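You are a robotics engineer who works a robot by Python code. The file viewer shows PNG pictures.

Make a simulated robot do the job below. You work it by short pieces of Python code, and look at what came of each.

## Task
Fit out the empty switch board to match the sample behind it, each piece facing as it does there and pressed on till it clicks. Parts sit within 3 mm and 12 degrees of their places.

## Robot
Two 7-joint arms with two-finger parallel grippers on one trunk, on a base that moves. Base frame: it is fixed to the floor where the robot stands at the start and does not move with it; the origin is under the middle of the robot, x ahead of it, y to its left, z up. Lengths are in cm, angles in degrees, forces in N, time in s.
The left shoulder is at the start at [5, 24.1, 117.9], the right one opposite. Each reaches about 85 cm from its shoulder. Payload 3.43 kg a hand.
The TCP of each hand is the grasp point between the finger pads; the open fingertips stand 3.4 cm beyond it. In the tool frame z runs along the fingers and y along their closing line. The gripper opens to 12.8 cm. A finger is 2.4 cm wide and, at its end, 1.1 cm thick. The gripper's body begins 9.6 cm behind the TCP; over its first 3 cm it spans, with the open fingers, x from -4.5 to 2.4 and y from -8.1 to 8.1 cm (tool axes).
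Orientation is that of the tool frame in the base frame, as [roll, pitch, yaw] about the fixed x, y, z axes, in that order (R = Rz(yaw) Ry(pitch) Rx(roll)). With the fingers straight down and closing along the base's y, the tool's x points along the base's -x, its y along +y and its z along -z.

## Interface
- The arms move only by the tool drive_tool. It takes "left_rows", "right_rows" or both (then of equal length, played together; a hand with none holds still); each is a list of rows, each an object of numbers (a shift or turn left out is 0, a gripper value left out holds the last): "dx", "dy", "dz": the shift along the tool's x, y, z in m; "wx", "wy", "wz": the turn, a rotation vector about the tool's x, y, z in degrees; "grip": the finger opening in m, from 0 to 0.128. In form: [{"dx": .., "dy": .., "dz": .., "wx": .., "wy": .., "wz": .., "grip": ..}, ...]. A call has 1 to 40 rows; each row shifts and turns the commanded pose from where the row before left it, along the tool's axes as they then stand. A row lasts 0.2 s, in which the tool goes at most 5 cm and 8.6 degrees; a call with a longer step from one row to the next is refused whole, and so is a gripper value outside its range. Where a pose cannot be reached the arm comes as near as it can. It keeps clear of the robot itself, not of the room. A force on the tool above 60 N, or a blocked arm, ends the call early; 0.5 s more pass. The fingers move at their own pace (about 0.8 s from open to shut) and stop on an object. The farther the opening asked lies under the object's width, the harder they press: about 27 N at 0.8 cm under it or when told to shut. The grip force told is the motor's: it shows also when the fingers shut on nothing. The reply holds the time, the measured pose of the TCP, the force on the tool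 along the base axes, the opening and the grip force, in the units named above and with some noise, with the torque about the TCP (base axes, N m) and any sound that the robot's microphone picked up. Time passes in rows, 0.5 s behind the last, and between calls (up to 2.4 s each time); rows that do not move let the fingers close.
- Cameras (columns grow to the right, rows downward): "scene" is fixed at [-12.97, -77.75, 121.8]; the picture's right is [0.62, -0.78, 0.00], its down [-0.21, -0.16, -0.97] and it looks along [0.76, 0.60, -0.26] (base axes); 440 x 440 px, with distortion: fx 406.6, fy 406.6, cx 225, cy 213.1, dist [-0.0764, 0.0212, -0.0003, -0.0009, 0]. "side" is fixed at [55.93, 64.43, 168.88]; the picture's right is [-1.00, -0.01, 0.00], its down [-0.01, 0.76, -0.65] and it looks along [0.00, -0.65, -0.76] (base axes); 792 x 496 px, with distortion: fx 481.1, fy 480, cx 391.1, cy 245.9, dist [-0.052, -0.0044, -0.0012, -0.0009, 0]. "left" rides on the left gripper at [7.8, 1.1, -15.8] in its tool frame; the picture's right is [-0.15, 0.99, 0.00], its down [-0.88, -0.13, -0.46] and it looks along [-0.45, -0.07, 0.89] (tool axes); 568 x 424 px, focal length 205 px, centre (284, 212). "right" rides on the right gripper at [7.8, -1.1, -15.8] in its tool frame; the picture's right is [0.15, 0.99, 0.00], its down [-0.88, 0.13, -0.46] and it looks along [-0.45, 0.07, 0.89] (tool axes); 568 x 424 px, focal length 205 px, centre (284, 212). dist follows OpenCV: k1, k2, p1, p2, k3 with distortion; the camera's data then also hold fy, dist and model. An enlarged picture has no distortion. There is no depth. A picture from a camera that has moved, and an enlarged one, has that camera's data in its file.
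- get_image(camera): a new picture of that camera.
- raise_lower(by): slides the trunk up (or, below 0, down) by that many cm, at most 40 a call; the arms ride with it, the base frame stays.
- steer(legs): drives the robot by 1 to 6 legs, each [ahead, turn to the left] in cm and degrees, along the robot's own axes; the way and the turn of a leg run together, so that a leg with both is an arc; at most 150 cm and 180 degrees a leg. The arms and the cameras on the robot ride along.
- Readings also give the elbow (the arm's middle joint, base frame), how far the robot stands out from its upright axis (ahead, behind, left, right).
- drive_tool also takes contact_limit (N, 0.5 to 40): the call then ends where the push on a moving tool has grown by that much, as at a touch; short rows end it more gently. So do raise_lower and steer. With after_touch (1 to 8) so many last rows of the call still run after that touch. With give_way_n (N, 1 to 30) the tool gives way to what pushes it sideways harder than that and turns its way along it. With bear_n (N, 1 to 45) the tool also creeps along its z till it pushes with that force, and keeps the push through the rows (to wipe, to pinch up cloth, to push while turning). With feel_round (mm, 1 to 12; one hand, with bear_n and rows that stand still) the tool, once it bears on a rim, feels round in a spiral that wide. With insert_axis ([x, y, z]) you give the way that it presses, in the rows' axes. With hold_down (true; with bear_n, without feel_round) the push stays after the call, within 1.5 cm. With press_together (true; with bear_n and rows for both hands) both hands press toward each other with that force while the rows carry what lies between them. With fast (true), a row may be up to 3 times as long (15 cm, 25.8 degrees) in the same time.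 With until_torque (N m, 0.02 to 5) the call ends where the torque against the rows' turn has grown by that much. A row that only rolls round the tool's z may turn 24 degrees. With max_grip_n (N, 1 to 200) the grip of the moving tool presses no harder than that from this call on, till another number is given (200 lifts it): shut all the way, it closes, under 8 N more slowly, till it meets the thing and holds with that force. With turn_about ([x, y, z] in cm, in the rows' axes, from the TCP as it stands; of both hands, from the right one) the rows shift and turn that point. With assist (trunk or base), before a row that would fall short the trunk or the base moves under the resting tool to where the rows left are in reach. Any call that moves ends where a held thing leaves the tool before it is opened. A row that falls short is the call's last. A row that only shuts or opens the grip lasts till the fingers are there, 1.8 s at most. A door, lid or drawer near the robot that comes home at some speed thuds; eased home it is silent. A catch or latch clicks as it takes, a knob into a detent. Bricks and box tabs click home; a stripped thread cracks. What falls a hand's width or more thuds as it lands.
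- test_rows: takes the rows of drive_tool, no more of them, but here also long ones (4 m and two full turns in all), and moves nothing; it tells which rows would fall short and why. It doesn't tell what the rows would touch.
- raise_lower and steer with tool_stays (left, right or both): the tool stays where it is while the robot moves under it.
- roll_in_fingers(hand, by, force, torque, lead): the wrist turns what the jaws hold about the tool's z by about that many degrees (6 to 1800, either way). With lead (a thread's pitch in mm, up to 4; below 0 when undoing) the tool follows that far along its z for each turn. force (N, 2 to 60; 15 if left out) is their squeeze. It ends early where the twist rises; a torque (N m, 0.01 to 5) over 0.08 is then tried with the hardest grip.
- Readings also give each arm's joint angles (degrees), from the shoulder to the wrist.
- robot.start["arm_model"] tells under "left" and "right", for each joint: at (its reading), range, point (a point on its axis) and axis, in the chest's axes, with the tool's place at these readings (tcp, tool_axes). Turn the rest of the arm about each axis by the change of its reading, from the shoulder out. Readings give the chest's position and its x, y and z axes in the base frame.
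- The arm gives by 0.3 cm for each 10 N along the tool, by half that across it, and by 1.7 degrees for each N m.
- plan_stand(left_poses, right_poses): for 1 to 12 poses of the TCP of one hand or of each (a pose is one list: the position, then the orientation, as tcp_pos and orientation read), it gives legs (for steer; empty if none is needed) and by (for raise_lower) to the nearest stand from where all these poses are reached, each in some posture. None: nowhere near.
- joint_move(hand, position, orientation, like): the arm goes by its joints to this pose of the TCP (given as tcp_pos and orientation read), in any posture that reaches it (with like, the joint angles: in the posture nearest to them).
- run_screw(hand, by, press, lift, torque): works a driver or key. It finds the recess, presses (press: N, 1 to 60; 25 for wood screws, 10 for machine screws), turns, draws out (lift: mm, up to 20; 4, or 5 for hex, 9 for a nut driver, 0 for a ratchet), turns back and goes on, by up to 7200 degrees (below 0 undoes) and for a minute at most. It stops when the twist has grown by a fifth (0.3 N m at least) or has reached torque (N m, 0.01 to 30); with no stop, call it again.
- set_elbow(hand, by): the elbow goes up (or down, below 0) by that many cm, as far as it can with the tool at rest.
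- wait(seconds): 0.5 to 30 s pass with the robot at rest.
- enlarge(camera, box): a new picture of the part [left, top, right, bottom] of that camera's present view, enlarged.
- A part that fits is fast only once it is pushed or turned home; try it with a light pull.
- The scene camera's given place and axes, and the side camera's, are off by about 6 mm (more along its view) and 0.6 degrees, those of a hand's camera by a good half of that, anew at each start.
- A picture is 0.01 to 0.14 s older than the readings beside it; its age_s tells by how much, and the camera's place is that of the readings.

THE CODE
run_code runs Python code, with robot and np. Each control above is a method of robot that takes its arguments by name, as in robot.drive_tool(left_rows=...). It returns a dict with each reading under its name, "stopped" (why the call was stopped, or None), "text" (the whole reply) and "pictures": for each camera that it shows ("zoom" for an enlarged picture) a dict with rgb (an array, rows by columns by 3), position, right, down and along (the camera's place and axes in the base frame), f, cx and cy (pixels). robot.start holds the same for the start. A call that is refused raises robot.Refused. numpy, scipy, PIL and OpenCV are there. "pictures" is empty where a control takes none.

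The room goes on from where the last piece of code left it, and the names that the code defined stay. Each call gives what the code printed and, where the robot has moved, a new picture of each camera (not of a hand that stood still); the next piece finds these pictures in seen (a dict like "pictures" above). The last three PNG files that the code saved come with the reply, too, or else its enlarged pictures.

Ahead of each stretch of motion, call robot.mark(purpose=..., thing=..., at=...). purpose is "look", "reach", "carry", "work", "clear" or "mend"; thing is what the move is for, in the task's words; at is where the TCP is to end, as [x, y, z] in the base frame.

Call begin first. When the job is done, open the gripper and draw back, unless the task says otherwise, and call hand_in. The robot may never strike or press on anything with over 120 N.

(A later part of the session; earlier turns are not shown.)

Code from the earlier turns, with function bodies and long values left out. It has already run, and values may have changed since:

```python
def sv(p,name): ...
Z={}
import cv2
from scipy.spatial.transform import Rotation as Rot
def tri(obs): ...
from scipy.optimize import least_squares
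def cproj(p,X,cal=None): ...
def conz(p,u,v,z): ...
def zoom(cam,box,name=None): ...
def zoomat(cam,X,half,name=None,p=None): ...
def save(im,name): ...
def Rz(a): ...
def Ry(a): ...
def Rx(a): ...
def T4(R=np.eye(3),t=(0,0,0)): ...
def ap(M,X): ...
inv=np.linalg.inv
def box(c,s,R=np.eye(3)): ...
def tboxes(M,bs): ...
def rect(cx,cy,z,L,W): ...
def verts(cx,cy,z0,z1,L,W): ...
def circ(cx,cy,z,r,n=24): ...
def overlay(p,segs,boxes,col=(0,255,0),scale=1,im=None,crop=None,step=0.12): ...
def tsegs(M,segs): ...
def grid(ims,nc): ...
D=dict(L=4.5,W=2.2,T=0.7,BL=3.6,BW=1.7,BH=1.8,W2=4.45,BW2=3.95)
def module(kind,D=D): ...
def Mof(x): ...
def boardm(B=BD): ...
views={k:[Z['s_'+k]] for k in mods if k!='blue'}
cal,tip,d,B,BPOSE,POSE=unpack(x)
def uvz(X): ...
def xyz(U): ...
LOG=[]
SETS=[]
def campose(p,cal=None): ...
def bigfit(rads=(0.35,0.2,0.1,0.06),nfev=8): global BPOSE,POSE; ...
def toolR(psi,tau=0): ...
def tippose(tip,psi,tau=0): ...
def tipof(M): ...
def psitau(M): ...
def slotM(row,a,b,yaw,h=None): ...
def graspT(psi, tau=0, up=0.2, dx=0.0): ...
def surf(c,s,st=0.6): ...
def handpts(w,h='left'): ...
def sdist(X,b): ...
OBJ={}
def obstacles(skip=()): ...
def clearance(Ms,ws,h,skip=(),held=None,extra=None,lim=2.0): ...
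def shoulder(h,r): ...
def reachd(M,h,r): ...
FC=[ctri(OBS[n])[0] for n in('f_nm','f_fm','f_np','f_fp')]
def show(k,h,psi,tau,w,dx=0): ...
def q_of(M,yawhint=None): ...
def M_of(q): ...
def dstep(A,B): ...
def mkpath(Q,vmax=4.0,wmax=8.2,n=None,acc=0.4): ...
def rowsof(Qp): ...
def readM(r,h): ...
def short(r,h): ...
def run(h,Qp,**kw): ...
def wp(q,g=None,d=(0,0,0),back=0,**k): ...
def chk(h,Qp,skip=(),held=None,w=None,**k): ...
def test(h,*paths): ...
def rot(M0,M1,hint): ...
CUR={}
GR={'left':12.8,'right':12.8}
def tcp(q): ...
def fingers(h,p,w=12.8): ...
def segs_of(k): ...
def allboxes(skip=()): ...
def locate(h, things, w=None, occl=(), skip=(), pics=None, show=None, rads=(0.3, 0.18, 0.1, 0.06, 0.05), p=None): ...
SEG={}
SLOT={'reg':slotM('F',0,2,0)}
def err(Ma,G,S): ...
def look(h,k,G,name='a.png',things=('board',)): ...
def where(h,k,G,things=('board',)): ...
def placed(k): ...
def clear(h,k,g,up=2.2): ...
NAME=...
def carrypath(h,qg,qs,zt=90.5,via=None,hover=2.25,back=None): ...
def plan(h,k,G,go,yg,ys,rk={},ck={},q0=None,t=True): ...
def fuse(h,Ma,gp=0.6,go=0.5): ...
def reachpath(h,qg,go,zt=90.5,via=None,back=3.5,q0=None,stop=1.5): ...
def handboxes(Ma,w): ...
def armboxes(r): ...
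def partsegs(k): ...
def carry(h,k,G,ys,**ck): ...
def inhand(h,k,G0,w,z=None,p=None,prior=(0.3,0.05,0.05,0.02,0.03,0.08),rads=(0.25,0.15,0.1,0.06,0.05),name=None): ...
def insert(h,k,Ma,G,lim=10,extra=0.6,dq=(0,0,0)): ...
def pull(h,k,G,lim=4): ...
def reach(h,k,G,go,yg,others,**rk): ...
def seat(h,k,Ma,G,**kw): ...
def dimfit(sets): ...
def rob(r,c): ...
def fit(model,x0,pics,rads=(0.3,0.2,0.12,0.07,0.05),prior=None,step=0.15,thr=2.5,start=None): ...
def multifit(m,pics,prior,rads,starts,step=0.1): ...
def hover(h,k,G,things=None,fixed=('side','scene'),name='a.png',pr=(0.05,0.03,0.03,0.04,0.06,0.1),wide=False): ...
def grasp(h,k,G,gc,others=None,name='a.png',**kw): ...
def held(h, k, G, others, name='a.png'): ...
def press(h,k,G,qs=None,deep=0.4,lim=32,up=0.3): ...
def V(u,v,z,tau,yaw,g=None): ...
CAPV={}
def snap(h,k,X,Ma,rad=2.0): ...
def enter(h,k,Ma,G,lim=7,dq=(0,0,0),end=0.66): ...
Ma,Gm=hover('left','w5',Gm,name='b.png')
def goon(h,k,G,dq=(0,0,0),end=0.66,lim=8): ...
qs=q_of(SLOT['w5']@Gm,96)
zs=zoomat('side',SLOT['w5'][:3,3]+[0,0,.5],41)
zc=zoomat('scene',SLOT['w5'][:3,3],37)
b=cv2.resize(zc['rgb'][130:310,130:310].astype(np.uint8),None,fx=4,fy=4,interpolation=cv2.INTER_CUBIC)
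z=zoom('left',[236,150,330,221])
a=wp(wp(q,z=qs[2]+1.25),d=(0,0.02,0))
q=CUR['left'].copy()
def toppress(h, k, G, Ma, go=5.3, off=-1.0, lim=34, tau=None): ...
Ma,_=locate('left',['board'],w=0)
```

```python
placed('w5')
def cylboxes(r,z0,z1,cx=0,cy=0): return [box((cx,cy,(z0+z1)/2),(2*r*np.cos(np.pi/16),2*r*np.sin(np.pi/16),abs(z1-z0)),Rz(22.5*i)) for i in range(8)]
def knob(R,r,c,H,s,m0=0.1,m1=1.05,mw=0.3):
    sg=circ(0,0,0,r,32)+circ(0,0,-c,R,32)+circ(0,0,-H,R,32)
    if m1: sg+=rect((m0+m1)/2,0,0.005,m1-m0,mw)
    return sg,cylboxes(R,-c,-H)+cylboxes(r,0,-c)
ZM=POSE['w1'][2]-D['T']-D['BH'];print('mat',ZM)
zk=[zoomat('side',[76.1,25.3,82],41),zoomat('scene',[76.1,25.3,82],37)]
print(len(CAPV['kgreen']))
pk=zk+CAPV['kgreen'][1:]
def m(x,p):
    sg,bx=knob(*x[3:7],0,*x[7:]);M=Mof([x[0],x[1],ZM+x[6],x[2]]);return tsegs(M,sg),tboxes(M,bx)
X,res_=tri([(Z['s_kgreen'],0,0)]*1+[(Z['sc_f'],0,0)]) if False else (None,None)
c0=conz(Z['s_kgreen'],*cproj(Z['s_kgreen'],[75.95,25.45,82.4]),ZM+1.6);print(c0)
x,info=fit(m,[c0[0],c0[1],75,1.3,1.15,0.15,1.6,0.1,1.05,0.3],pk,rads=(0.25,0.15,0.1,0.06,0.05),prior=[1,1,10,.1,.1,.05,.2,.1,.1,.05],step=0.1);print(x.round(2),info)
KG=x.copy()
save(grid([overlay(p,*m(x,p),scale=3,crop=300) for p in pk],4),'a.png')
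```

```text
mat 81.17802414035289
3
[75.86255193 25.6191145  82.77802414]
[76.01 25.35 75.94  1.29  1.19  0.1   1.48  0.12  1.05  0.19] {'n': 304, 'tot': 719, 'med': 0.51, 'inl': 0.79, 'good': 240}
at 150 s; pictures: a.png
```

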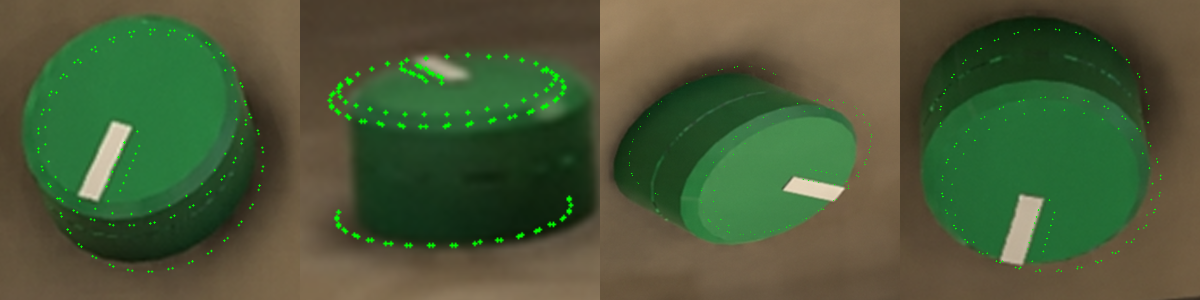

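```python
def gridfit(m,x0,pics,prior,offs,rads=(0.15,0.1,0.06,0.05),step=0.1):
    best=None
    for o in offs:
        s_=np.array(x0,float);s_[:len(o)]+=o
        x,info=fit(m,s_,pics,rads=rads[:2],prior=prior,step=step*2)
        if best is None or info['good']>best[1]['good']:best=(x,info)
    return fit(m,best[0],pics,rads=rads[1:],prior=prior,step=step)
x,info=gridfit(m,[76.2,25.1,76,1.32,1.17,0.15,1.5,0.1,1.1,0.28],pk,[1,1,10,.1,.1,.05,.2,.1,.1,.05],[(0,0),(0.1,0),(0,-0.1),(0,0.1)]);print(x.round(3),info)
KG=x.copy()
save(grid([overlay(p,*m(x,p),scale=3,crop=300) for p in pk],4),'a.png')
# the shaft, on the seated dimmer and regulator
ps=[zoomat('scene',SLOT['dim'][:3,3],37),zoomat('scene',SLOT['reg'][:3,3],37),zoomat('side',SLOT['reg'][:3,3],41)]
ims=[]
for p,k in zip(ps,('dim','reg','reg')):
    sg=tsegs(SLOT[k],circ(0,0,0.8,0.25,16)+circ(0,0,0,0.32,16)+rect(0,0,0,4.48,4.41));ims.append(overlay(p,sg,[],scale=4,crop=400))
save(grid(ims,3),'b.png')
```

```text
[76.182 25.187 73.893  1.347  1.204  0.159  1.474  0.214  1.223  0.273] {'n': 672, 'tot': 722, 'med': 0.24, 'inl': 0.94, 'good': 635}
at 150 s; pictures: a.png, b.png
```

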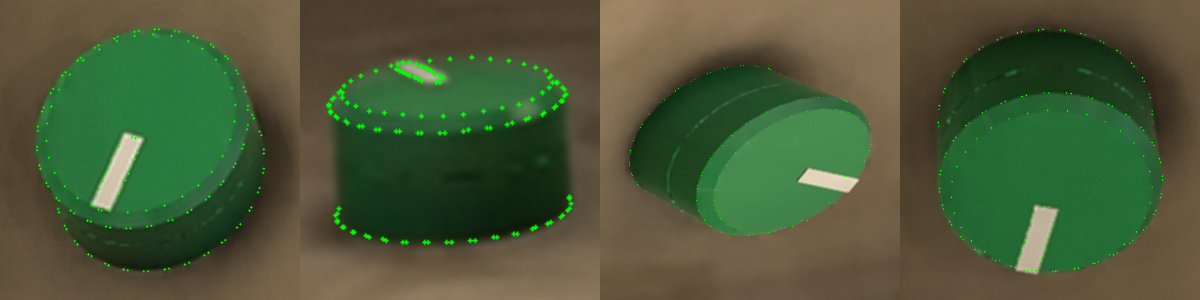

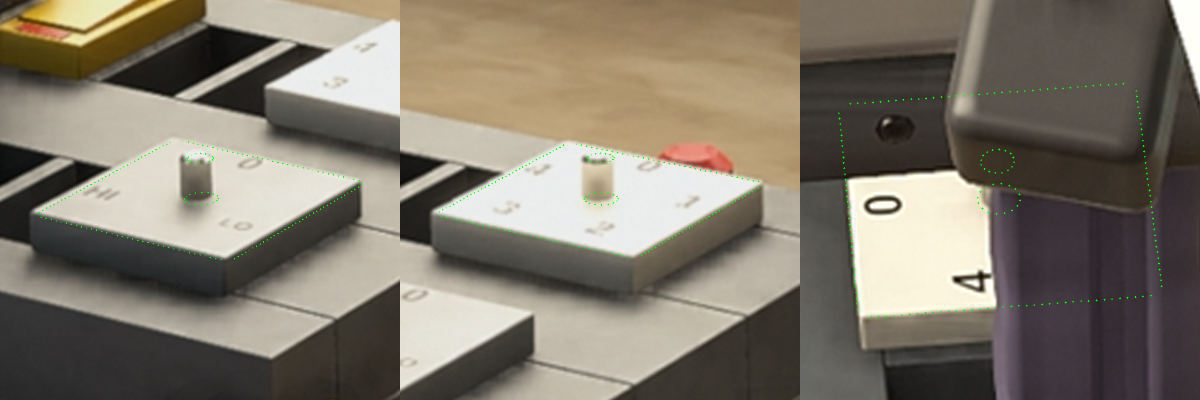

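```python
KH=1.49
SEG['kgreen'],bx=knob(1.347,1.204,0.159,KH,0,0.214,1.223,0.273)
OBJ['kgreen']=(Mof([KG[0],KG[1],ZM+KH,KG[2]]),bx)
SLOT['kgreen']=SLOT['dim']@T4(np.eye(3),(0,0,KH))
CH={'kgreen':KH}
def capG(k,psi,up=0.35,tau=0): return tippose([0,0,-CH[k]+up+1.2*abs(np.sin(np.radians(tau)))],psi,tau)
G=capG('kgreen',90)
q=CUR['left'].copy();P=mkpath([wp(q,0),wp(q,0,d=(0,0,2.6))],vmax=2,acc=0.6)
robot.mark(purpose='clear',thing='white switch',at=tcp(P[-1]))
r=run('left',P)
P1=plan('left','kgreen',G,4.0,164,96,rk=dict(zt=88.5),ck=dict(zt=90,hover=1.25))
```

```text
t 150.6 left tip [ 57.43 -12.43  87.88] ori [-179.9, -0.1, 96.6] F [0.0, -0.1, -0.8] T [-0.01, -0.02, 0.03] w 0.01 gf 21.3 j [87.2, 16.8, -93.7, 98.8, 86.7, -86.1, -7.4] chest 118.7 | ["left joints allow a turn about the tool's z of: [160.0, -180.0]", 'stops so far: 3']
yaws 97 164 96
14 rows; clearance {'kgreen': (0.85, 14.0)} reach 58.3
17 rows; clearance {'dim': (0.35, 17.0), 'board': (1.99, 17.0)} reach 58.5
seated {'board': (1.09, 0), 'dim': (0.35, 0)}
TEST: every row is in reach
at 151 s; pictures: scene, left, side
```

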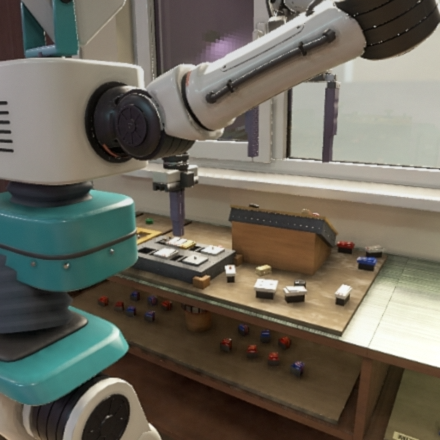

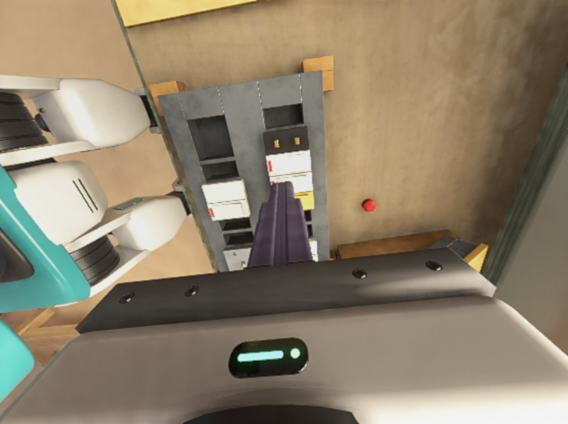

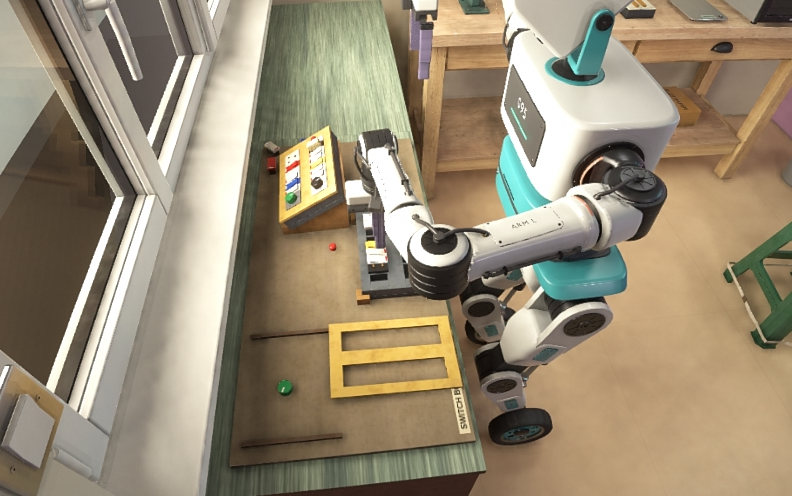

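```python
def framem(FL,FW,FT,WL,WW,RX=3.8):
    # x across, y along, as on the board; origin: middle of the top face
    sg=rect(0,0,0,FW,FL)+rect(0,0,-FT,FW,FL)+verts(0,0,0,-FT,FW,FL)
    for s in(1,-1): sg+=rect(s*RX,0,0,WW,WL)+rect(s*RX,0,-FT,WW,WL)
    rw=FW/2-RX-WW/2;ew=(FL-WL)/2
    bx=[box((0,0,-FT/2),(2*RX-WW,FL,FT))]+[box((s*(FW/2-rw/2),0,-FT/2),(rw,FL,FT)) for s in(1,-1)]+[box((0,s*(FL/2-ew/2),-FT/2),(FW,ew,FT)) for s in(1,-1)]
    return sg,bx
def M6(x): return T4(Rz(x[3])@Ry(x[4])@Rx(x[5]),x[:3])
pf=[zoom('side',[322,308,400,402]),zoom('side',[392,308,470,402]),Z['sc_f'],Z['sc_legs'],Z['l_f']]+CAPV['frame']
Z['l_f']['dn']=SETS[0][1][0][1]['dn']
def mf(x,p):
    sg,bx=framem(*x[6:]);M=M6(x);return tsegs(M,sg),tboxes(M,bx)+(fingers(0,p,12.8 if p is Z['l_f'] else 5.7) if p['cam']=='left' else [])+tboxes(Mof(BPOSE),boardm()[1])
c=np.mean(FC,0)
x,info=fit(mf,[*c,96.25,0,-2.2,25.15,16.17,0.7,20.4,4.6,3.8],pf,rads=(0.25,0.15,0.1,0.06,0.05),prior=[1,1,1,2,2,2,.3,.3,.2,.3,.2,.1],step=0.4);print(x.round(3),info,uvz(x[:3]))
FR=x.copy()
save(grid([overlay(p,*mf(x,p),scale=1)[:424,:560] for p in (pf[0],pf[1],pf[5],pf[7])],2),'a.png')
save(overlay(pf[2],*mf(x,pf[2]),scale=2),'b.png')
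```

```text
[ 5.5506e+01  1.7959e+01  8.2175e+01  9.6318e+01  6.0000e-03 -1.9540e+00
  2.5231e+01  1.6220e+01  5.8300e-01  2.0372e+01  4.6320e+00  3.8020e+00] {'n': 3600, 'tot': 3646, 'med': 0.16, 'inl': 0.97, 'good': 3497} [57.13085073 11.81034898 82.17463268]
at 151 s; pictures: a.png, b.png
```

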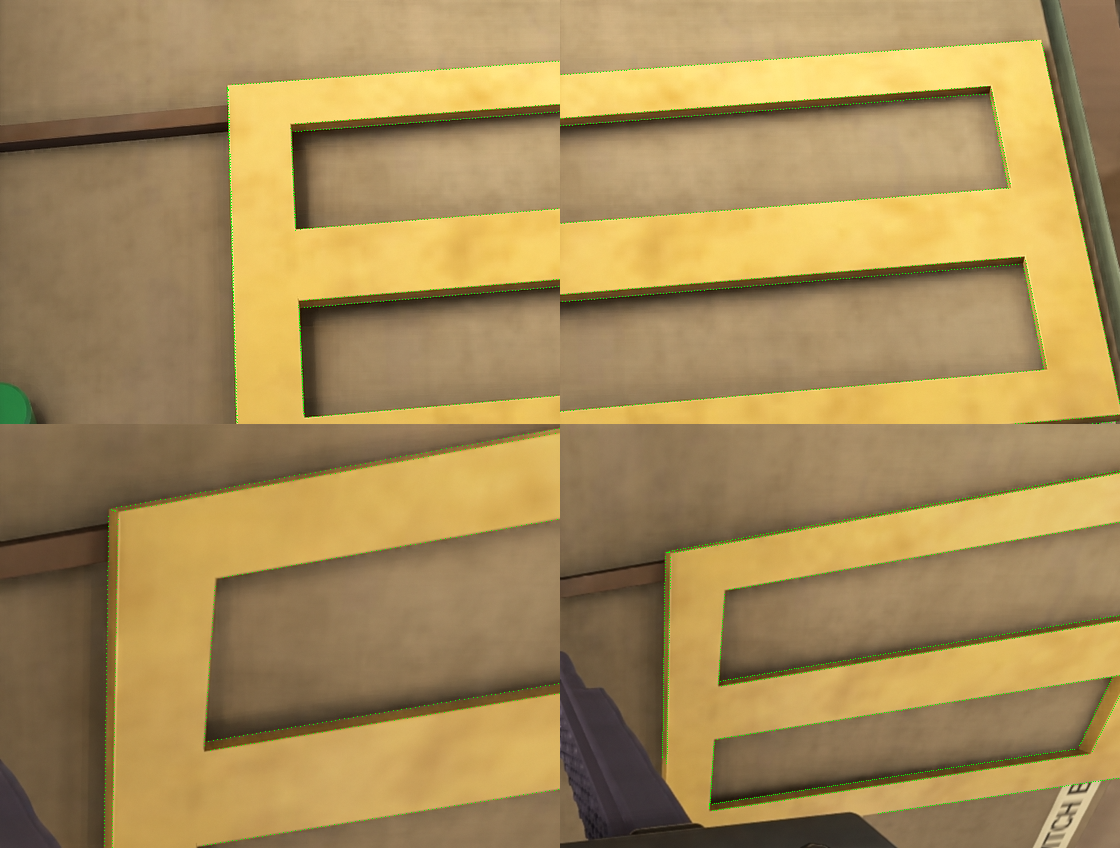

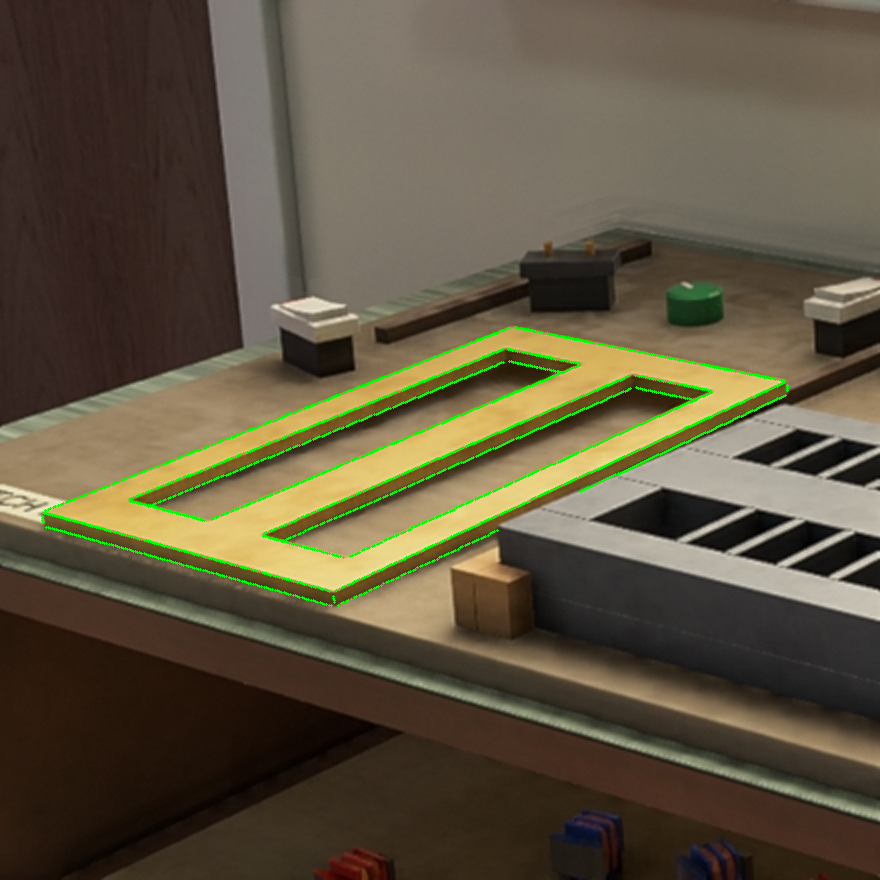

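```python
SEG['frame'],bx=framem(*FR[6:]);OBJ['frame']=(M6(FR),bx)
def err(Ma,G,S,k=None):
    E=inv(S)@Ma@inv(G);k=k or ERRK[0]
    if k in CH: b=ap(E,[0,0,-CH[k]])+[0,0,CH[k]];s='bottom against seat'
    else: b=ap(E,[0,0,-D['T']-D['BH']])+[0,0,D['T']];s='body bottom'
    print('part against slot:',s,b.round(2),'rpy',Rot.from_matrix(E[:3,:3]).as_euler('xyz',degrees=True).round(2));return b
ERRK=['kgreen']
Ma,pics=reach('left','kgreen',G,4.0,164,['frame'],zt=88.5,stop=1.8)
```

```text
14 rows; clearance {'kgreen': (1.05, 14.0)} reach 58.2
t 154.0 left tip [78.62 16.8  83.35] ori [179.9, -0.1, 163.8] F [0.4, 0.0, 0.5] T [0.01, -0.03, 0.05] w 4.01 gf 0.2 j [80.8, 27.9, -87.4, 42.6, 85.6, -82.9, -7.5] chest 118.71 | ["left joints allow a turn about the tool's z of: [160.0, -180.0]", 'stops so far: 3']
locate [-0.08  0.05 -0.09 -0.02  0.02  0.03] n 642 med 0.26 inl 1.0
actual-believed uvz [-0.01  0.03  0.07] rpy [-0.13 -0.15 -0.08]
at 154 s; pictures: scene, left, side, a.png
```

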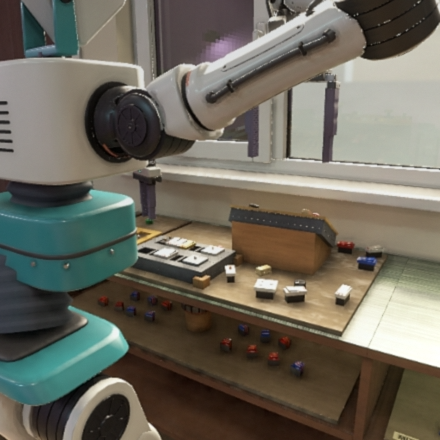

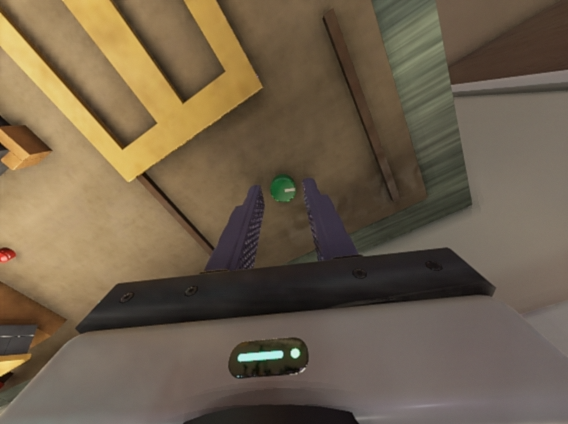

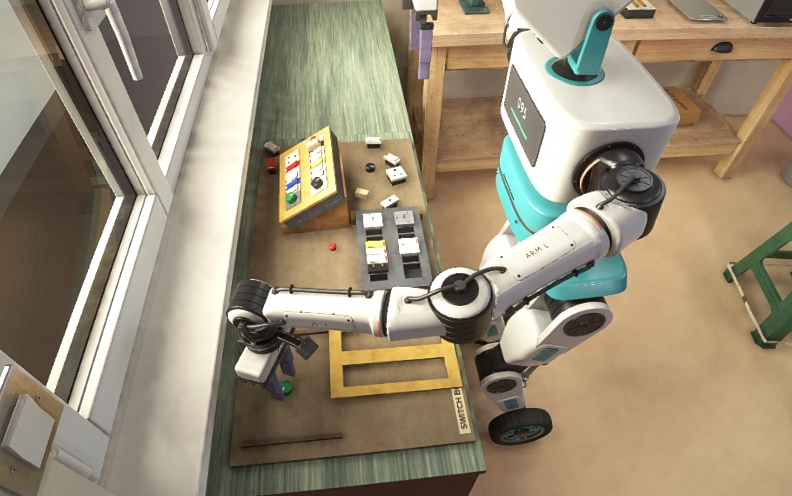

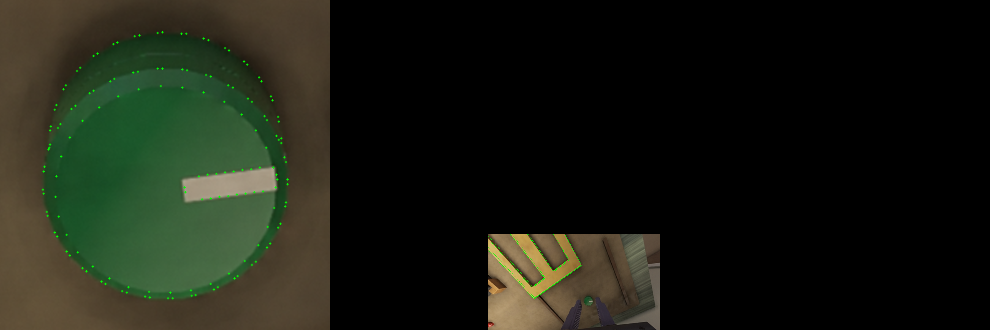

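```python
Gm=grasp('left','kgreen',G,1.6,others=['frame'])
print(LOG[-1]['left_grip_width'])
assert abs(LOG[-1]['left_grip_width']-2.6)<0.15
r=carry('left','kgreen',Gm,96,zt=90,hover=1.3)
Ma,Gm=hover('left','kgreen',Gm,name='b.png',things=['board','dim'],pr=(0.05,0.03,0.03,0.04,0.06,1.0));fuse('left',Ma,0,0)
```

```text
t 155.9 left tip [78.62 16.69 81.61] ori [179.9, -0.1, 163.8] F [-0.4, 0.0, -0.2] T [0.0, -0.03, -0.02] w 2.6 gf 26.7 j [79.0, 26.8, -87.2, 40.5, 85.1, -81.2, -8.4] chest 118.71 | ["left joints allow a turn about the tool's z of: [160.0, -180.0]", 'stops so far: 3']
locate [ 0.01 -0.01 -0.05  0.01 -0.    0.01] n 521 med 0.24 inl 1.0
actual-believed uvz [0.05 0.07 0.07] rpy [-0.14 -0.08 -0.05]
held [-0.08 -0.01 -0.01 -0.   -0.    0.03] {'n': 156, 'tot': 162, 'med': 0.21, 'inl': 0.99, 'good': 154} against plan [-0.05 -0.01  0.07] tau -0.08
2.6
17 rows; clearance {'dim': (0.4, 17.0)} reach 58.5
t 159.7 left tip [ 50.72 -22.64  87.06] ori [-179.9, 0.0, 96.7] F [0.6, 0.0, -0.2] T [0.0, 0.02, -0.01] w 2.6 gf 26.9 j [83.2, -0.5, -90.5, 95.3, 83.3, -90.1, 6.3] chest 117.88 | ["left joints allow a turn about the tool's z of: [170.0, -170.0]", 'stops so far: 3']
locate [ 0.11 -0.   -0.14 -0.01 -0.01  0.  ] n 382 med 0.25 inl 1.0
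all cams [ 0.03  0.   -0.06  0.   -0.    0.33] {'n': 236, 'tot': 246, 'med': 0.28, 'inl': 0.92, 'good': 216}
part against slot: bottom against seat [ 0.09 -0.03  1.29] rpy [-0.2   0.08 -0.14]
actual-believed uvz [ 0.09 -0.05 -0.07] rpy [0.08 0.2  0.19]
at 160 s; pictures: scene, left, side, a.png, b.png
```

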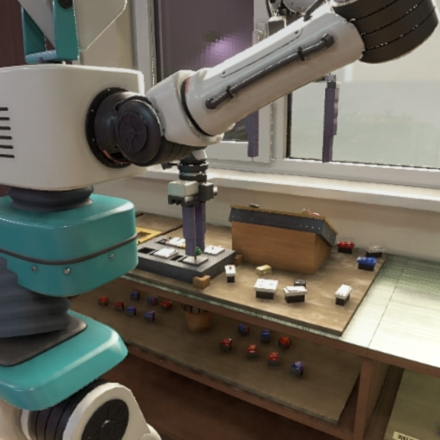

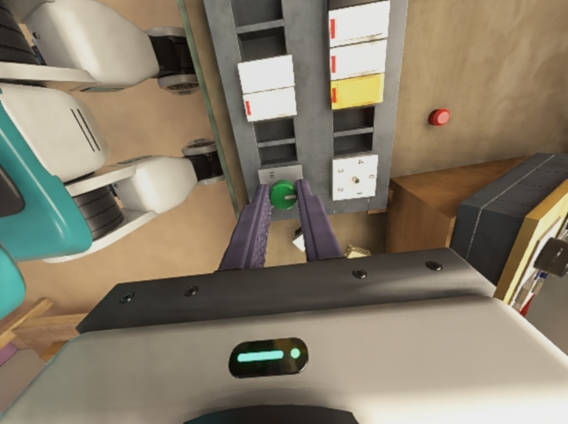

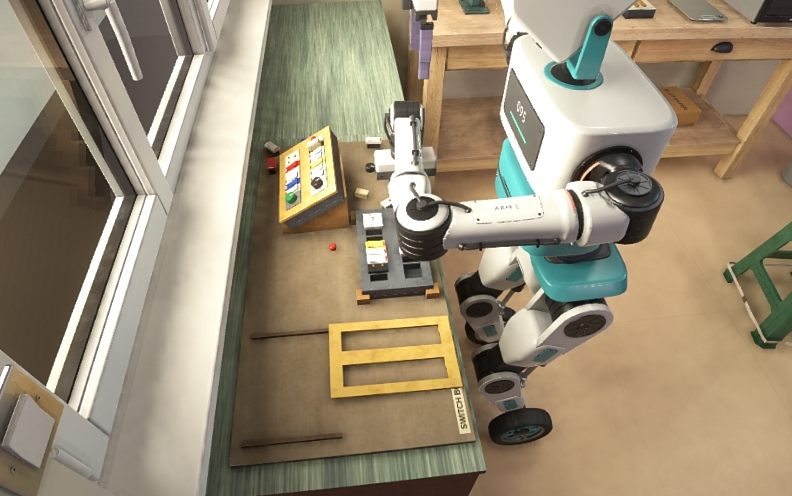

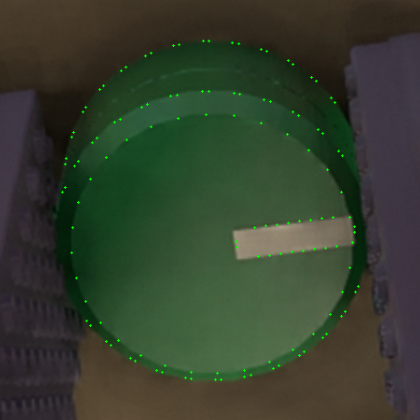

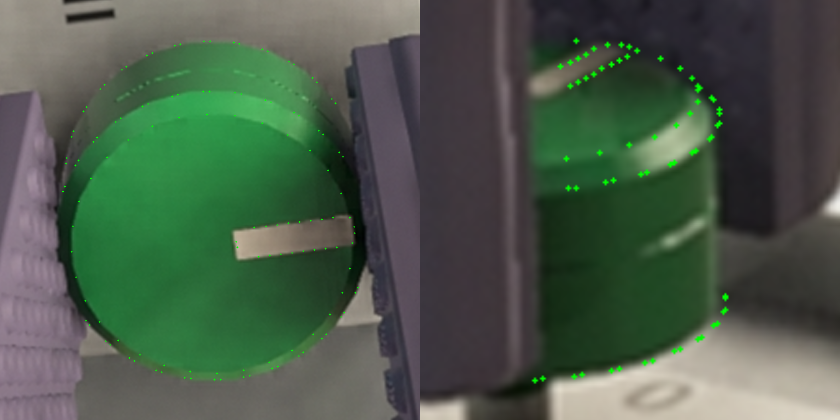

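```python
def capenter(h,k,Ma,G,top=0.8,end=0.35,lim=7,dq=(0,0,0),things=('board',)):
    CUR[h]=q_of(Ma,CUR[h][5]);qs=wp(q_of(SLOT[k]@G,CUR[h][5]),d=dq);z0=CUR[h][2]-qs[2]
    zs=[max(z0-0.15,min(z0,top+0.2))]
    while zs[-1]>end+0.05: zs.append(max(zs[-1]-0.16,end))
    P=np.array([CUR[h]]+[wp(qs,d=(0,0,z)) for z in zs])
    robot.mark(purpose='carry',thing=NAME[k],at=tcp(qs))
    r=run(h,P,contact_limit=lim)
    Ma=where(h,k,G,things);q=q_of(Ma,qs[5])
    CUR[h]=np.r_[qs[:2],q[2] if r['stopped'] else 0.5*(qs[2]+end)+0.5*(q[2]-0.03*r[h+'_contact_force'][2]),qs[3:]]
    return r,Ma,qs
r,Ma,qs=capenter('left','kgreen',Ma,Gm)
sv(zoomat('scene',SLOT['kgreen'][:3,3],37),'c.png')
```

```text
t 161.4 left tip [ 50.64 -22.71  86.2 ] ori [179.8, -0.4, 96.6] F [-0.3, 2.6, 0.1] T [0.1, 0.05, -0.01] w 2.6 gf 27.5 j [82.5, -1.0, -91.5, 94.9, 82.3, -89.7, 6.5] chest 117.88 | ["left joints allow a turn about the tool's z of: [170.0, -170.0]", 'stops so far: 3']
locate [ 0.05  0.01 -0.01 -0.    0.    0.  ] n 322 med 0.14 inl 1.0
part against slot: bottom against seat [ 0.03 -0.1   0.39] rpy [ 0.29 -0.15 -0.02]
at 161 s; pictures: scene, left, side, c.png
```

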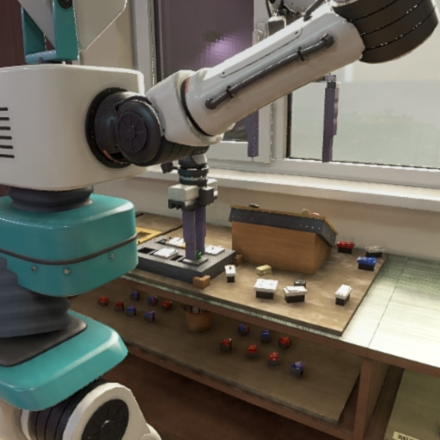

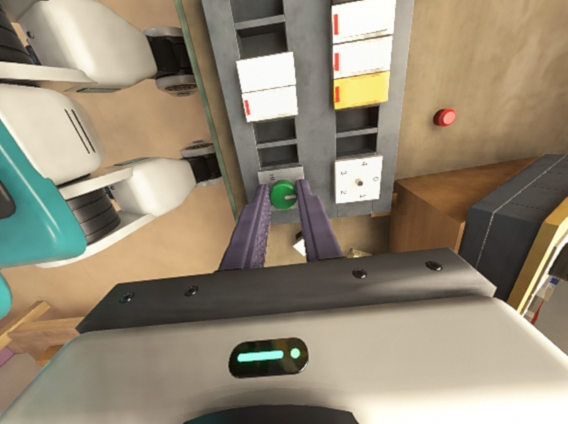

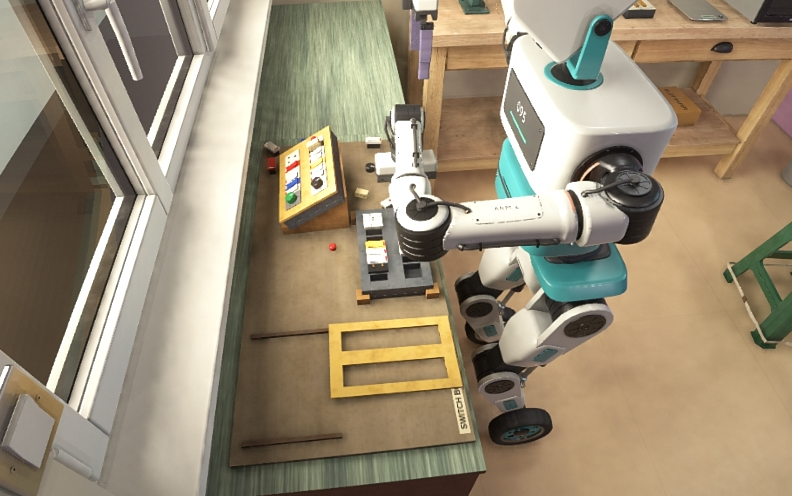

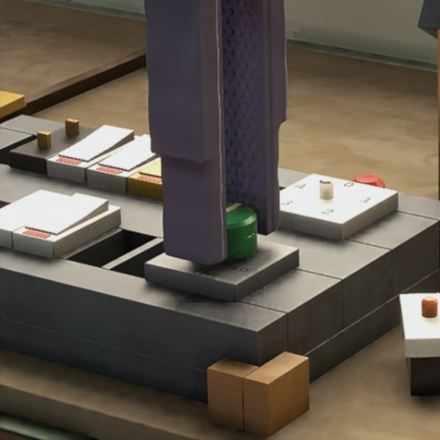

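```python
def press(h,k,G,qs=None,deep=0.4,lim=32,up=0.3,dq=(0,0,0),things=('board',)):
    q=CUR[h].copy();qs=q_of(SLOT[k]@G,q[5]) if qs is None else qs;z0=q[2]-qs[2]
    n=int(np.ceil((z0+deep)/0.2));zs=list(np.linspace(z0,-deep,n+1)[1:])+[-deep,-0.1,up*0.5,up,up,up]
    P=np.array([q]+[wp(q,d=dq,z=qs[2]+z) for z in zs])
    r=run(h,P,contact_limit=lim)
    Ma=where(h,k,G,things);return r,Ma
robot.mark(purpose='work',thing='green knob',at=tcp(qs))
r,Ma=press('left','kgreen',Gm,qs,dq=(0,0.1,0),deep=0.45,up=0.25)
sv(zoomat('scene',SLOT['kgreen'][:3,3],37),'c.png')
```

```text
t 163.8 left tip [ 50.87 -22.5   85.86] ori [179.9, -0.2, 96.4] F [-1.9, -1.6, -2.4] T [-0.08, 0.02, 0.03] w 2.6 gf 26.8 j [82.1, -0.6, -91.6, 95.1, 82.0, -89.4, 6.3] chest 117.87 | ["left joints allow a turn about the tool's z of: [170.0, -170.0]", 'heard: snap', 'stops so far: 3']
locate [ 0.11 -0.03  0.   -0.   -0.   -0.  ] n 320 med 0.13 inl 1.0
part against slot: bottom against seat [ 0.01 -0.04  0.13] rpy [ 0.11 -0.03 -0.13]
at 164 s; pictures: scene, side, c.png
```

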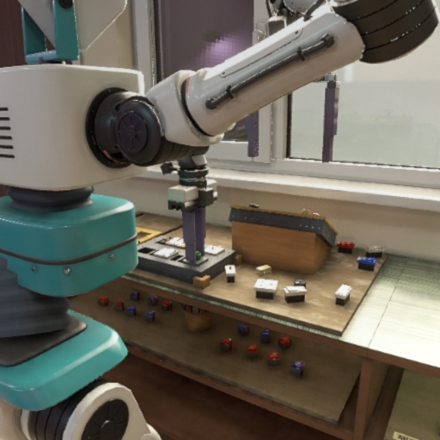

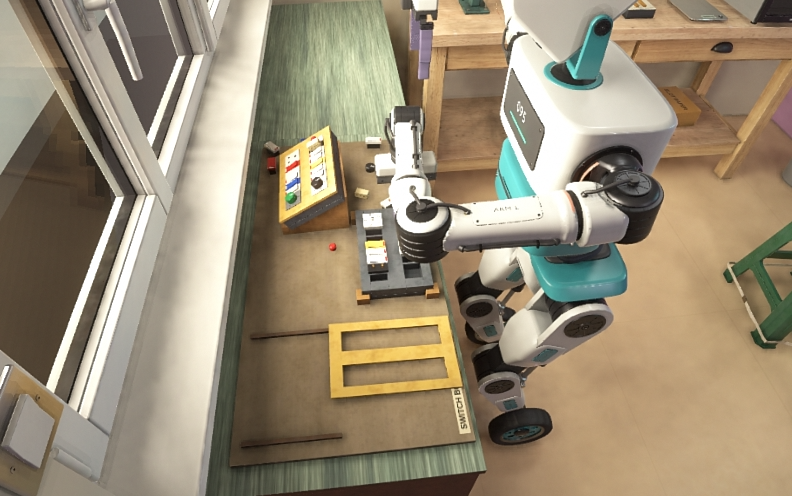

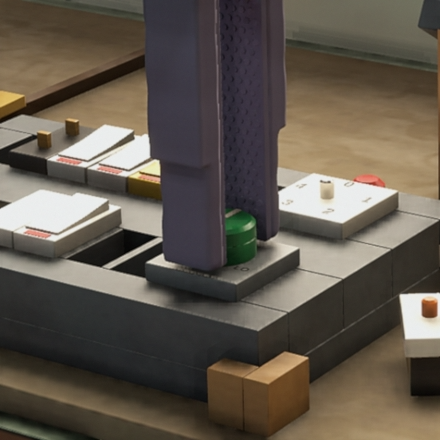

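```python
placed('kgreen');ERRK[0]='x'
q=CUR['left'].copy();park=V(61,15.5,94,0,178,4.6)
P=np.vstack([wp(q,GR['left']),wp(q,3.8),mkpath([wp(q,3.8),wp(q,3.8,d=(0,0,2.6)),wp(q,4.0,d=(1,6,5.5),yaw=q[5]+14),park])[1:]])
chk('left',P[2:],skip=('mat',))
robot.mark(purpose='clear',thing='green knob',at=tcp(park))
r=run('left',P)
robot.mark(purpose='reach',thing='switches behind the sample',at=[53.6,-38.2,115.0])
r=robot.steer(legs=[[0,8.0]]);LOG.append(r);print(r['text'])
```

```text
13 rows; clearance {'dim': (1.74, 0.0), 'kgreen': (0.71, 0.0)} reach 43.8
t 167.4 left tip [61.1  15.21 94.14] ori [-179.9, 0.3, 178.0] F [0.0, 0.4, 0.9] T [-0.02, 0.01, 0.0] w 4.51 gf 0.1 j [88.1, 59.4, -81.6, 105.3, 90.6, -96.5, 37.8] chest 117.92 | ["left joints allow a turn about the tool's z of: [210.0, -130.0]", 'stops so far: 3']
t: 168.5
left_tcp_pos: [54.01, 27.09, 97.56]
left_orientation: [179.9, 0.4, -174.3]
left_contact_force: [0.4, 0.0, 0.1]
left_wrist_torque: [0.03, 0.02, 0.04]
left_grip_width: 4.51
left_grip_force: 0.0
left_joint angles: [88.1, 59.2, -81.6, 105.2, 90.5, -96.5, 37.6]
left_elbow: [27.54, 41.41, 117.51]
right_tcp_pos: [53.2, -38.19, 114.96]
right_orientation: [-180.0, 0.0, -166.0]
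right_contact_force: [-0.4, 0.0, -0.5]
right_wrist_torque: [0.02, -0.01, -0.02]
right_grip_width: 12.79
right_grip_force: 0.1
right_joint angles: [0.5, 111.6, 33.4, 123.0, -52.5, 103.7, -135.8]
right_elbow: [36.65, -61.97, 130.36]
trunk travel left (down, up): [-35.0, 5.1]
robot x, y, heading: [17.53, -12.37, 13.7]
stands out: [49.6, 28.0, 56.2, 59.8]
chest position: [17.68, -12.68, 117.92]
chest axes: [[0.9704, 0.2415, 0.0], [-0.2415, 0.9704, 0.0004], [0.0001, -0.0003, 1.0]]
stops so far: 3
at 169 s; pictures: scene, right, left, side
```

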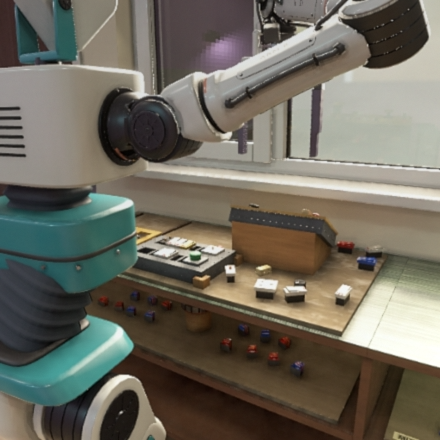

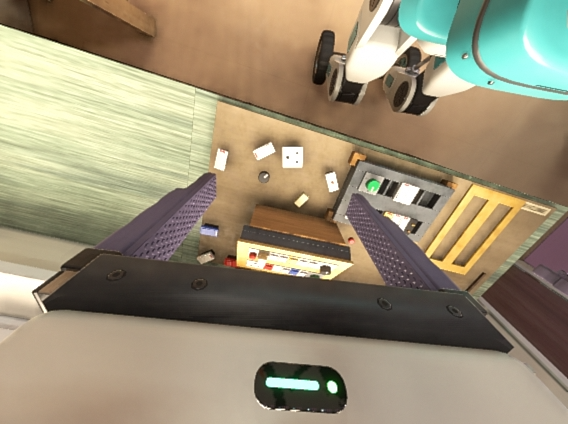

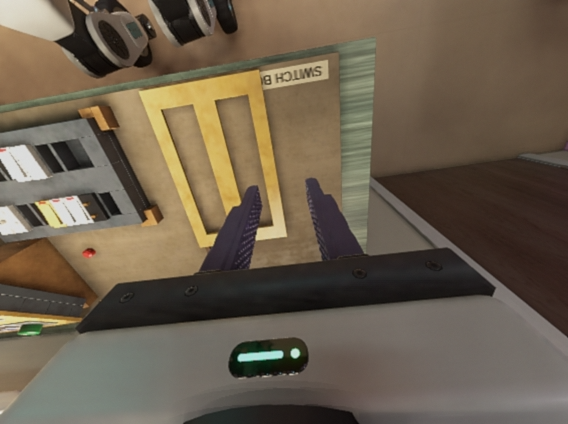

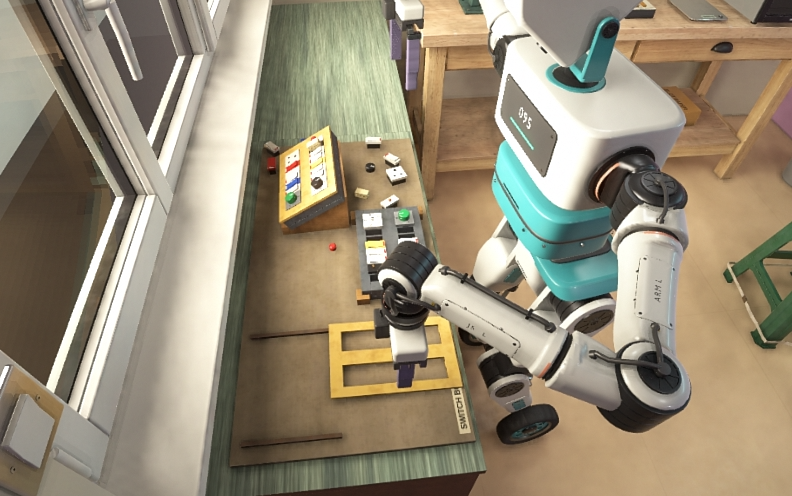

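```python
Ml,_=locate('left',['board','frame']);CUR['left']=q_of(Ml,186)
Ma,pics=locate('right',['board','w1','w2','sock','ind']);CUR['right']=q_of(Ma,194);print(CUR['right'].round(2))
ims=[]
for k in('blue','w3'):
    z=snap('right',k,OBJ[k][0][:3,3]-[0,0,1],Ma,3);sg,bx=module('sw')
    m=lambda x,p:(tsegs(Mof([x[0],x[1],POSE[k][2],x[2]]),sg),tboxes(Mof([x[0],x[1],POSE[k][2],x[2]]),bx))
    x,info=fit(m,POSE[k][[0,1,3]],[z]+views[k],rads=(0.2,0.1,0.06),prior=(1,1,10));print(k,(x-POSE[k][[0,1,3]]).round(2),info)
    POSE[k][[0,1,3]]=x;OBJ[k]=(Mof(POSE[k]),bx);ims.append(overlay(z,*m(x,z),scale=2,crop=300))
for k in('kblack','fuse','lens'): z=snap('right',k,OBJ[k][0][:3,3],Ma,2);ims.append(cv2.resize(z['rgb'][62:362,134:434].astype(np.uint8),(300,300)))
save(grid(ims,5),'a.png')
SLOT.update(ind=slotM('F',8,9,180),w3=slotM('F',3,4,180),w2=slotM('F',2,3,180),w1=slotM('N',2,3,180))
G=graspT(90,0,up=0.18,dx=0.15)
SLOT['ind']=slotM('F',8,9,0)
P1=plan('right','ind',G,5.3,131,96,rk=dict(via=[],back=5),ck=dict(zt=90.8,hover=2.7))
```

```text
locate [-0.1   0.01 -0.03  0.03  0.03 -0.  ] n 1596 med 0.28 inl 1.0
locate [-0.13 -0.02 -0.05 -0.06  0.01 -0.03] n 884 med 0.25 inl 1.0
[ 5.3240e+01 -3.8240e+01  1.1158e+02  1.8004e+02 -4.0000e-02  1.9400e+02]
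blue [-0.03 -0.   -0.06] {'n': 371, 'tot': 376, 'med': 0.37, 'inl': 0.93, 'good': 345}
w3 [-0.01 -0.01  0.1 ] {'n': 517, 'tot': 572, 'med': 0.24, 'inl': 0.97, 'good': 503}
yaws 194 131 96
12 rows; clearance {'board': (0.3, 12.0), 'ind': (1.02, 12.0)} reach 32.6
11 rows; clearance {'board': (0.67, 1.0), 'fh': (0.35, 11.0)} reach 46.9
seated {'board': (0.18, 0), 'fh': (0.43, 0)}
TEST: right hand would fall short: row 19, 20, 21, 22, 23, 24, 26 (row 19: joint 1, 2 at its end (1 is at the shoulder); short by 1.1 cm and 2.0 degrees; another posture of the arm reaches the last pose; with assist the robot looks for a place from which the rows are in reach)
at 169 s; pictures: scene, side, a.png
```

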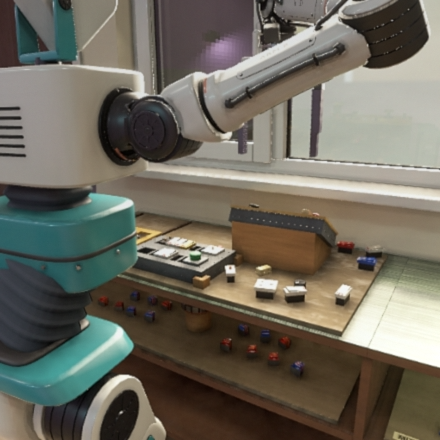

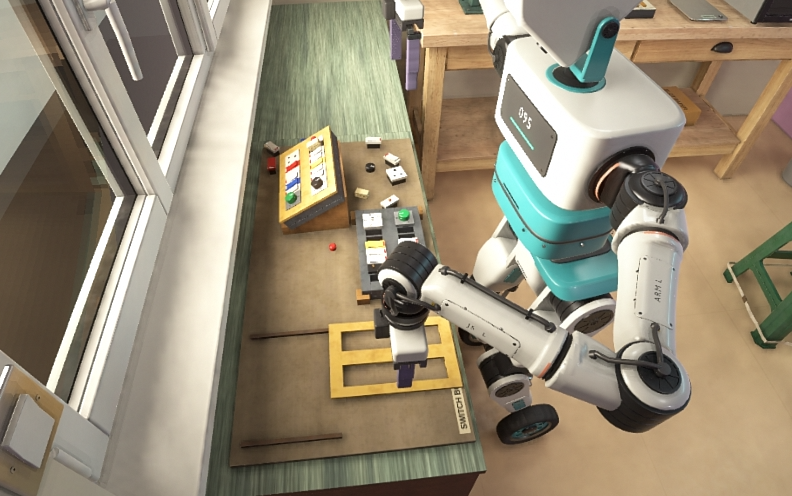

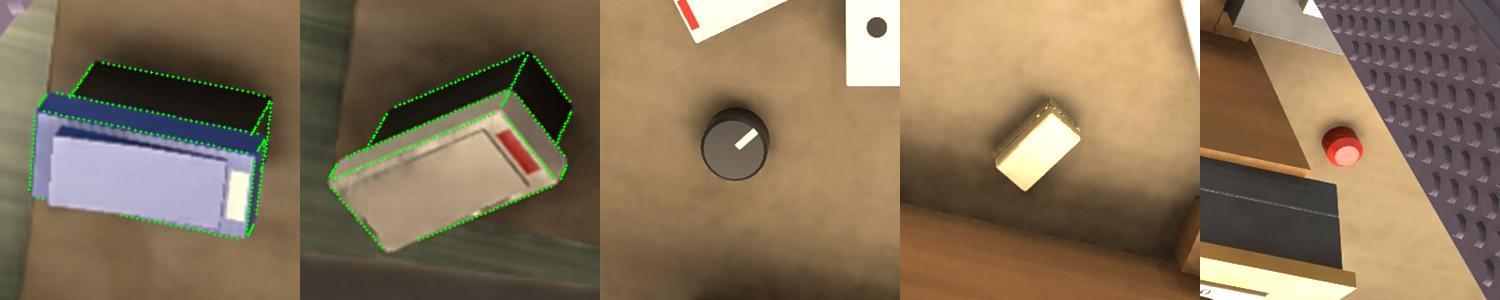

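```python
def chestM(r): return T4(np.array(r['chest axes']),r['chest position'])
def fk(h,j,r=None,allp=False):
    am=robot.start['arm_model'][h];M=np.eye(4);P=[]
    for a,p,q0,q in zip(am['axis'],am['point'],am['at'],j):
        P.append(ap(M,p));a=np.array(a)/np.linalg.norm(a);R=Rot.from_rotvec(a*np.radians(q-q0)).as_matrix();M=M@T4(R,np.array(p)-R@p)
    U,_,Vt=np.linalg.svd(np.array(am['tool_axes']));M=M@T4(U@Vt,am['tcp']);C=chestM(r or LOG[-1])
    return (C@M,ap(C,P)) if allp else C@M
r=LOG[-1];print(fk('right',r['right_joint angles']).round(2),fk('left',r['left_joint angles']).round(2))
def ik(h,M,j0,ez=None):
    rg=np.array(robot.start['arm_model'][h]['range'])
    def f(j):
        T,P=fk(h,j,allp=True);t,w=dstep(T,M);return np.r_[t,w*0.3,0 if ez is None else (P[3,2]-ez)*0.1,(j-j0)*1e-4]
    s=least_squares(f,np.clip(j0,rg[:,0]+1,rg[:,1]-1),bounds=(rg[:,0],rg[:,1]));return s.x,np.abs(s.fun[:6]).max()
qg=q_of(OBJ['ind'][0]@G,131);qpre=wp(qg,back=6)
rng=np.random.default_rng(0);sol=[]
for i in range(30):
    j,e=ik('right',M_of(qpre),rng.uniform(-100,120,7),119)
    if e<0.02 and not any(np.abs(j-s_).max()<3 for s_ in sol): sol.append(j);print(j.round(),uvz(fk('right',j,allp=True)[1][3]).round(1))
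```

```text
[[ -0.97   0.24  -0.    37.09]
 [  0.24   0.97  -0.   -52.15]
 [  0.    -0.    -1.   115.01]
 [  0.     0.     0.     1.  ]] [[-9.300e-01  3.800e-01  1.000e-02  6.842e+01]
 [ 3.800e-01  9.300e-01 -0.000e+00  5.300e+00]
 [-1.000e-02  0.000e+00 -1.000e+00  9.760e+01]
 [ 0.000e+00  0.000e+00  0.000e+00  1.000e+00]]
[ 92.  18. -96. 102.  91. -84. 119.] [ 38.2 -56.4 119. ]
[ 92.  18. -96. 102. -89.  84. -61.] [ 38.2 -56.4 119. ]
at 169 s; pictures: none, as the robot has not moved
```

```python
def chestM(r): return T4(np.array(r['chest axes']).T,r['chest position'])
print(fk('right',r['right_joint angles'])[:3,3].round(2),r['right_tcp_pos'],fk('left',r['left_joint angles'])[:3,3].round(2),r['left_tcp_pos'])
sol=[]
for i in range(30):
    j,e=ik('right',M_of(qpre),rng.uniform(-100,120,7),119)
    if e<0.02 and not any(np.abs(j-s_).max()<3 for s_ in sol): sol.append(j);print(j.round(),uvz(fk('right',j,allp=True)[1][3]).round(1))
j0=np.array(r['right_joint angles'])
for j1 in sol:
    print('path to',j1.round())
    for t in np.linspace(0,1,6):
        T,P=fk('right',j0+(j1-j0)*t,allp=True);print(uvz(tipof(T)).round(1),T[:3,2].round(2),'elbow',uvz(P[3]).round(0))
# what rows alone would give
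for qq,nm in((qpre,'pre'),):
    for ez in(126,122,118,114,110):
        j,e=ik('right',M_of(qq),j0,ez);print(ez,j.round(),round(e,2))
```

```text
[ 53.33 -38.44 114.98] [53.2, -38.19, 114.96] [54.07 27.   97.62] [54.01, 27.09, 97.56]
[ 94.  56. -99. 129.  89. -85. 136.] [ 46.4 -59.7 119. ]
[ 94.  56. -99. 129. -91.  85. -44.] [ 46.4 -59.7 119. ]
path to [ 94.  56. -99. 129.  89. -85. 136.]
[ 48.8 -44.  111.6] [-0. -0. -1.] elbow [ 30. -66. 130.]
[ 49.9 -26.7 118.1] [-0.1   0.83 -0.55] elbow [ 28. -68. 124.]
[ 59.9 -23.7 131.4] [0.17 0.97 0.18] elbow [ 31. -68. 118.]
[ 73.1 -25.1 125.6] [0.61 0.78 0.14] elbow [ 36. -67. 115.]
[ 71.1 -21.6 103.5] [ 0.54  0.63 -0.56] elbow [ 41. -64. 115.]
[ 53.2 -30.5  89.2] [-0. -0. -1.] elbow [ 46. -60. 119.]
path to [ 94.  56. -99. 129. -91.  85. -44.]
[ 48.8 -44.  111.6] [-0. -0. -1.] elbow [ 30. -66. 130.]
[ 50.3 -45.5 106.2] [-0.02  0.14 -0.99] elbow [ 28. -68. 124.]
[ 51.7 -42.5 100.5] [-0.05  0.24 -0.97] elbow [ 31. -68. 118.]
[ 52.6 -36.8  95.8] [-0.1   0.26 -0.96] elbow [ 36. -67. 115.]
[ 52.7 -31.7  92.2] [-0.09  0.18 -0.98] elbow [ 41. -64. 115.]
[ 53.2 -30.5  89.2] [-0. -0. -1.] elbow [ 46. -60. 119.]
126 [-64. 129.  57. 129. -85.  71. -44.] 0.0
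122 [-66. 128.  59. 129. -86.  72. -44.] 0.01
118 [-66. 128.  59. 129. -86.  72. -44.] 0.03
114 [-66. 128.  59. 129. -86.  72. -44.] 0.05
110 [-66. 127.  59. 129. -86.  72. -44.] 0.06
at 169 s; pictures: none, as the robot has not moved
```

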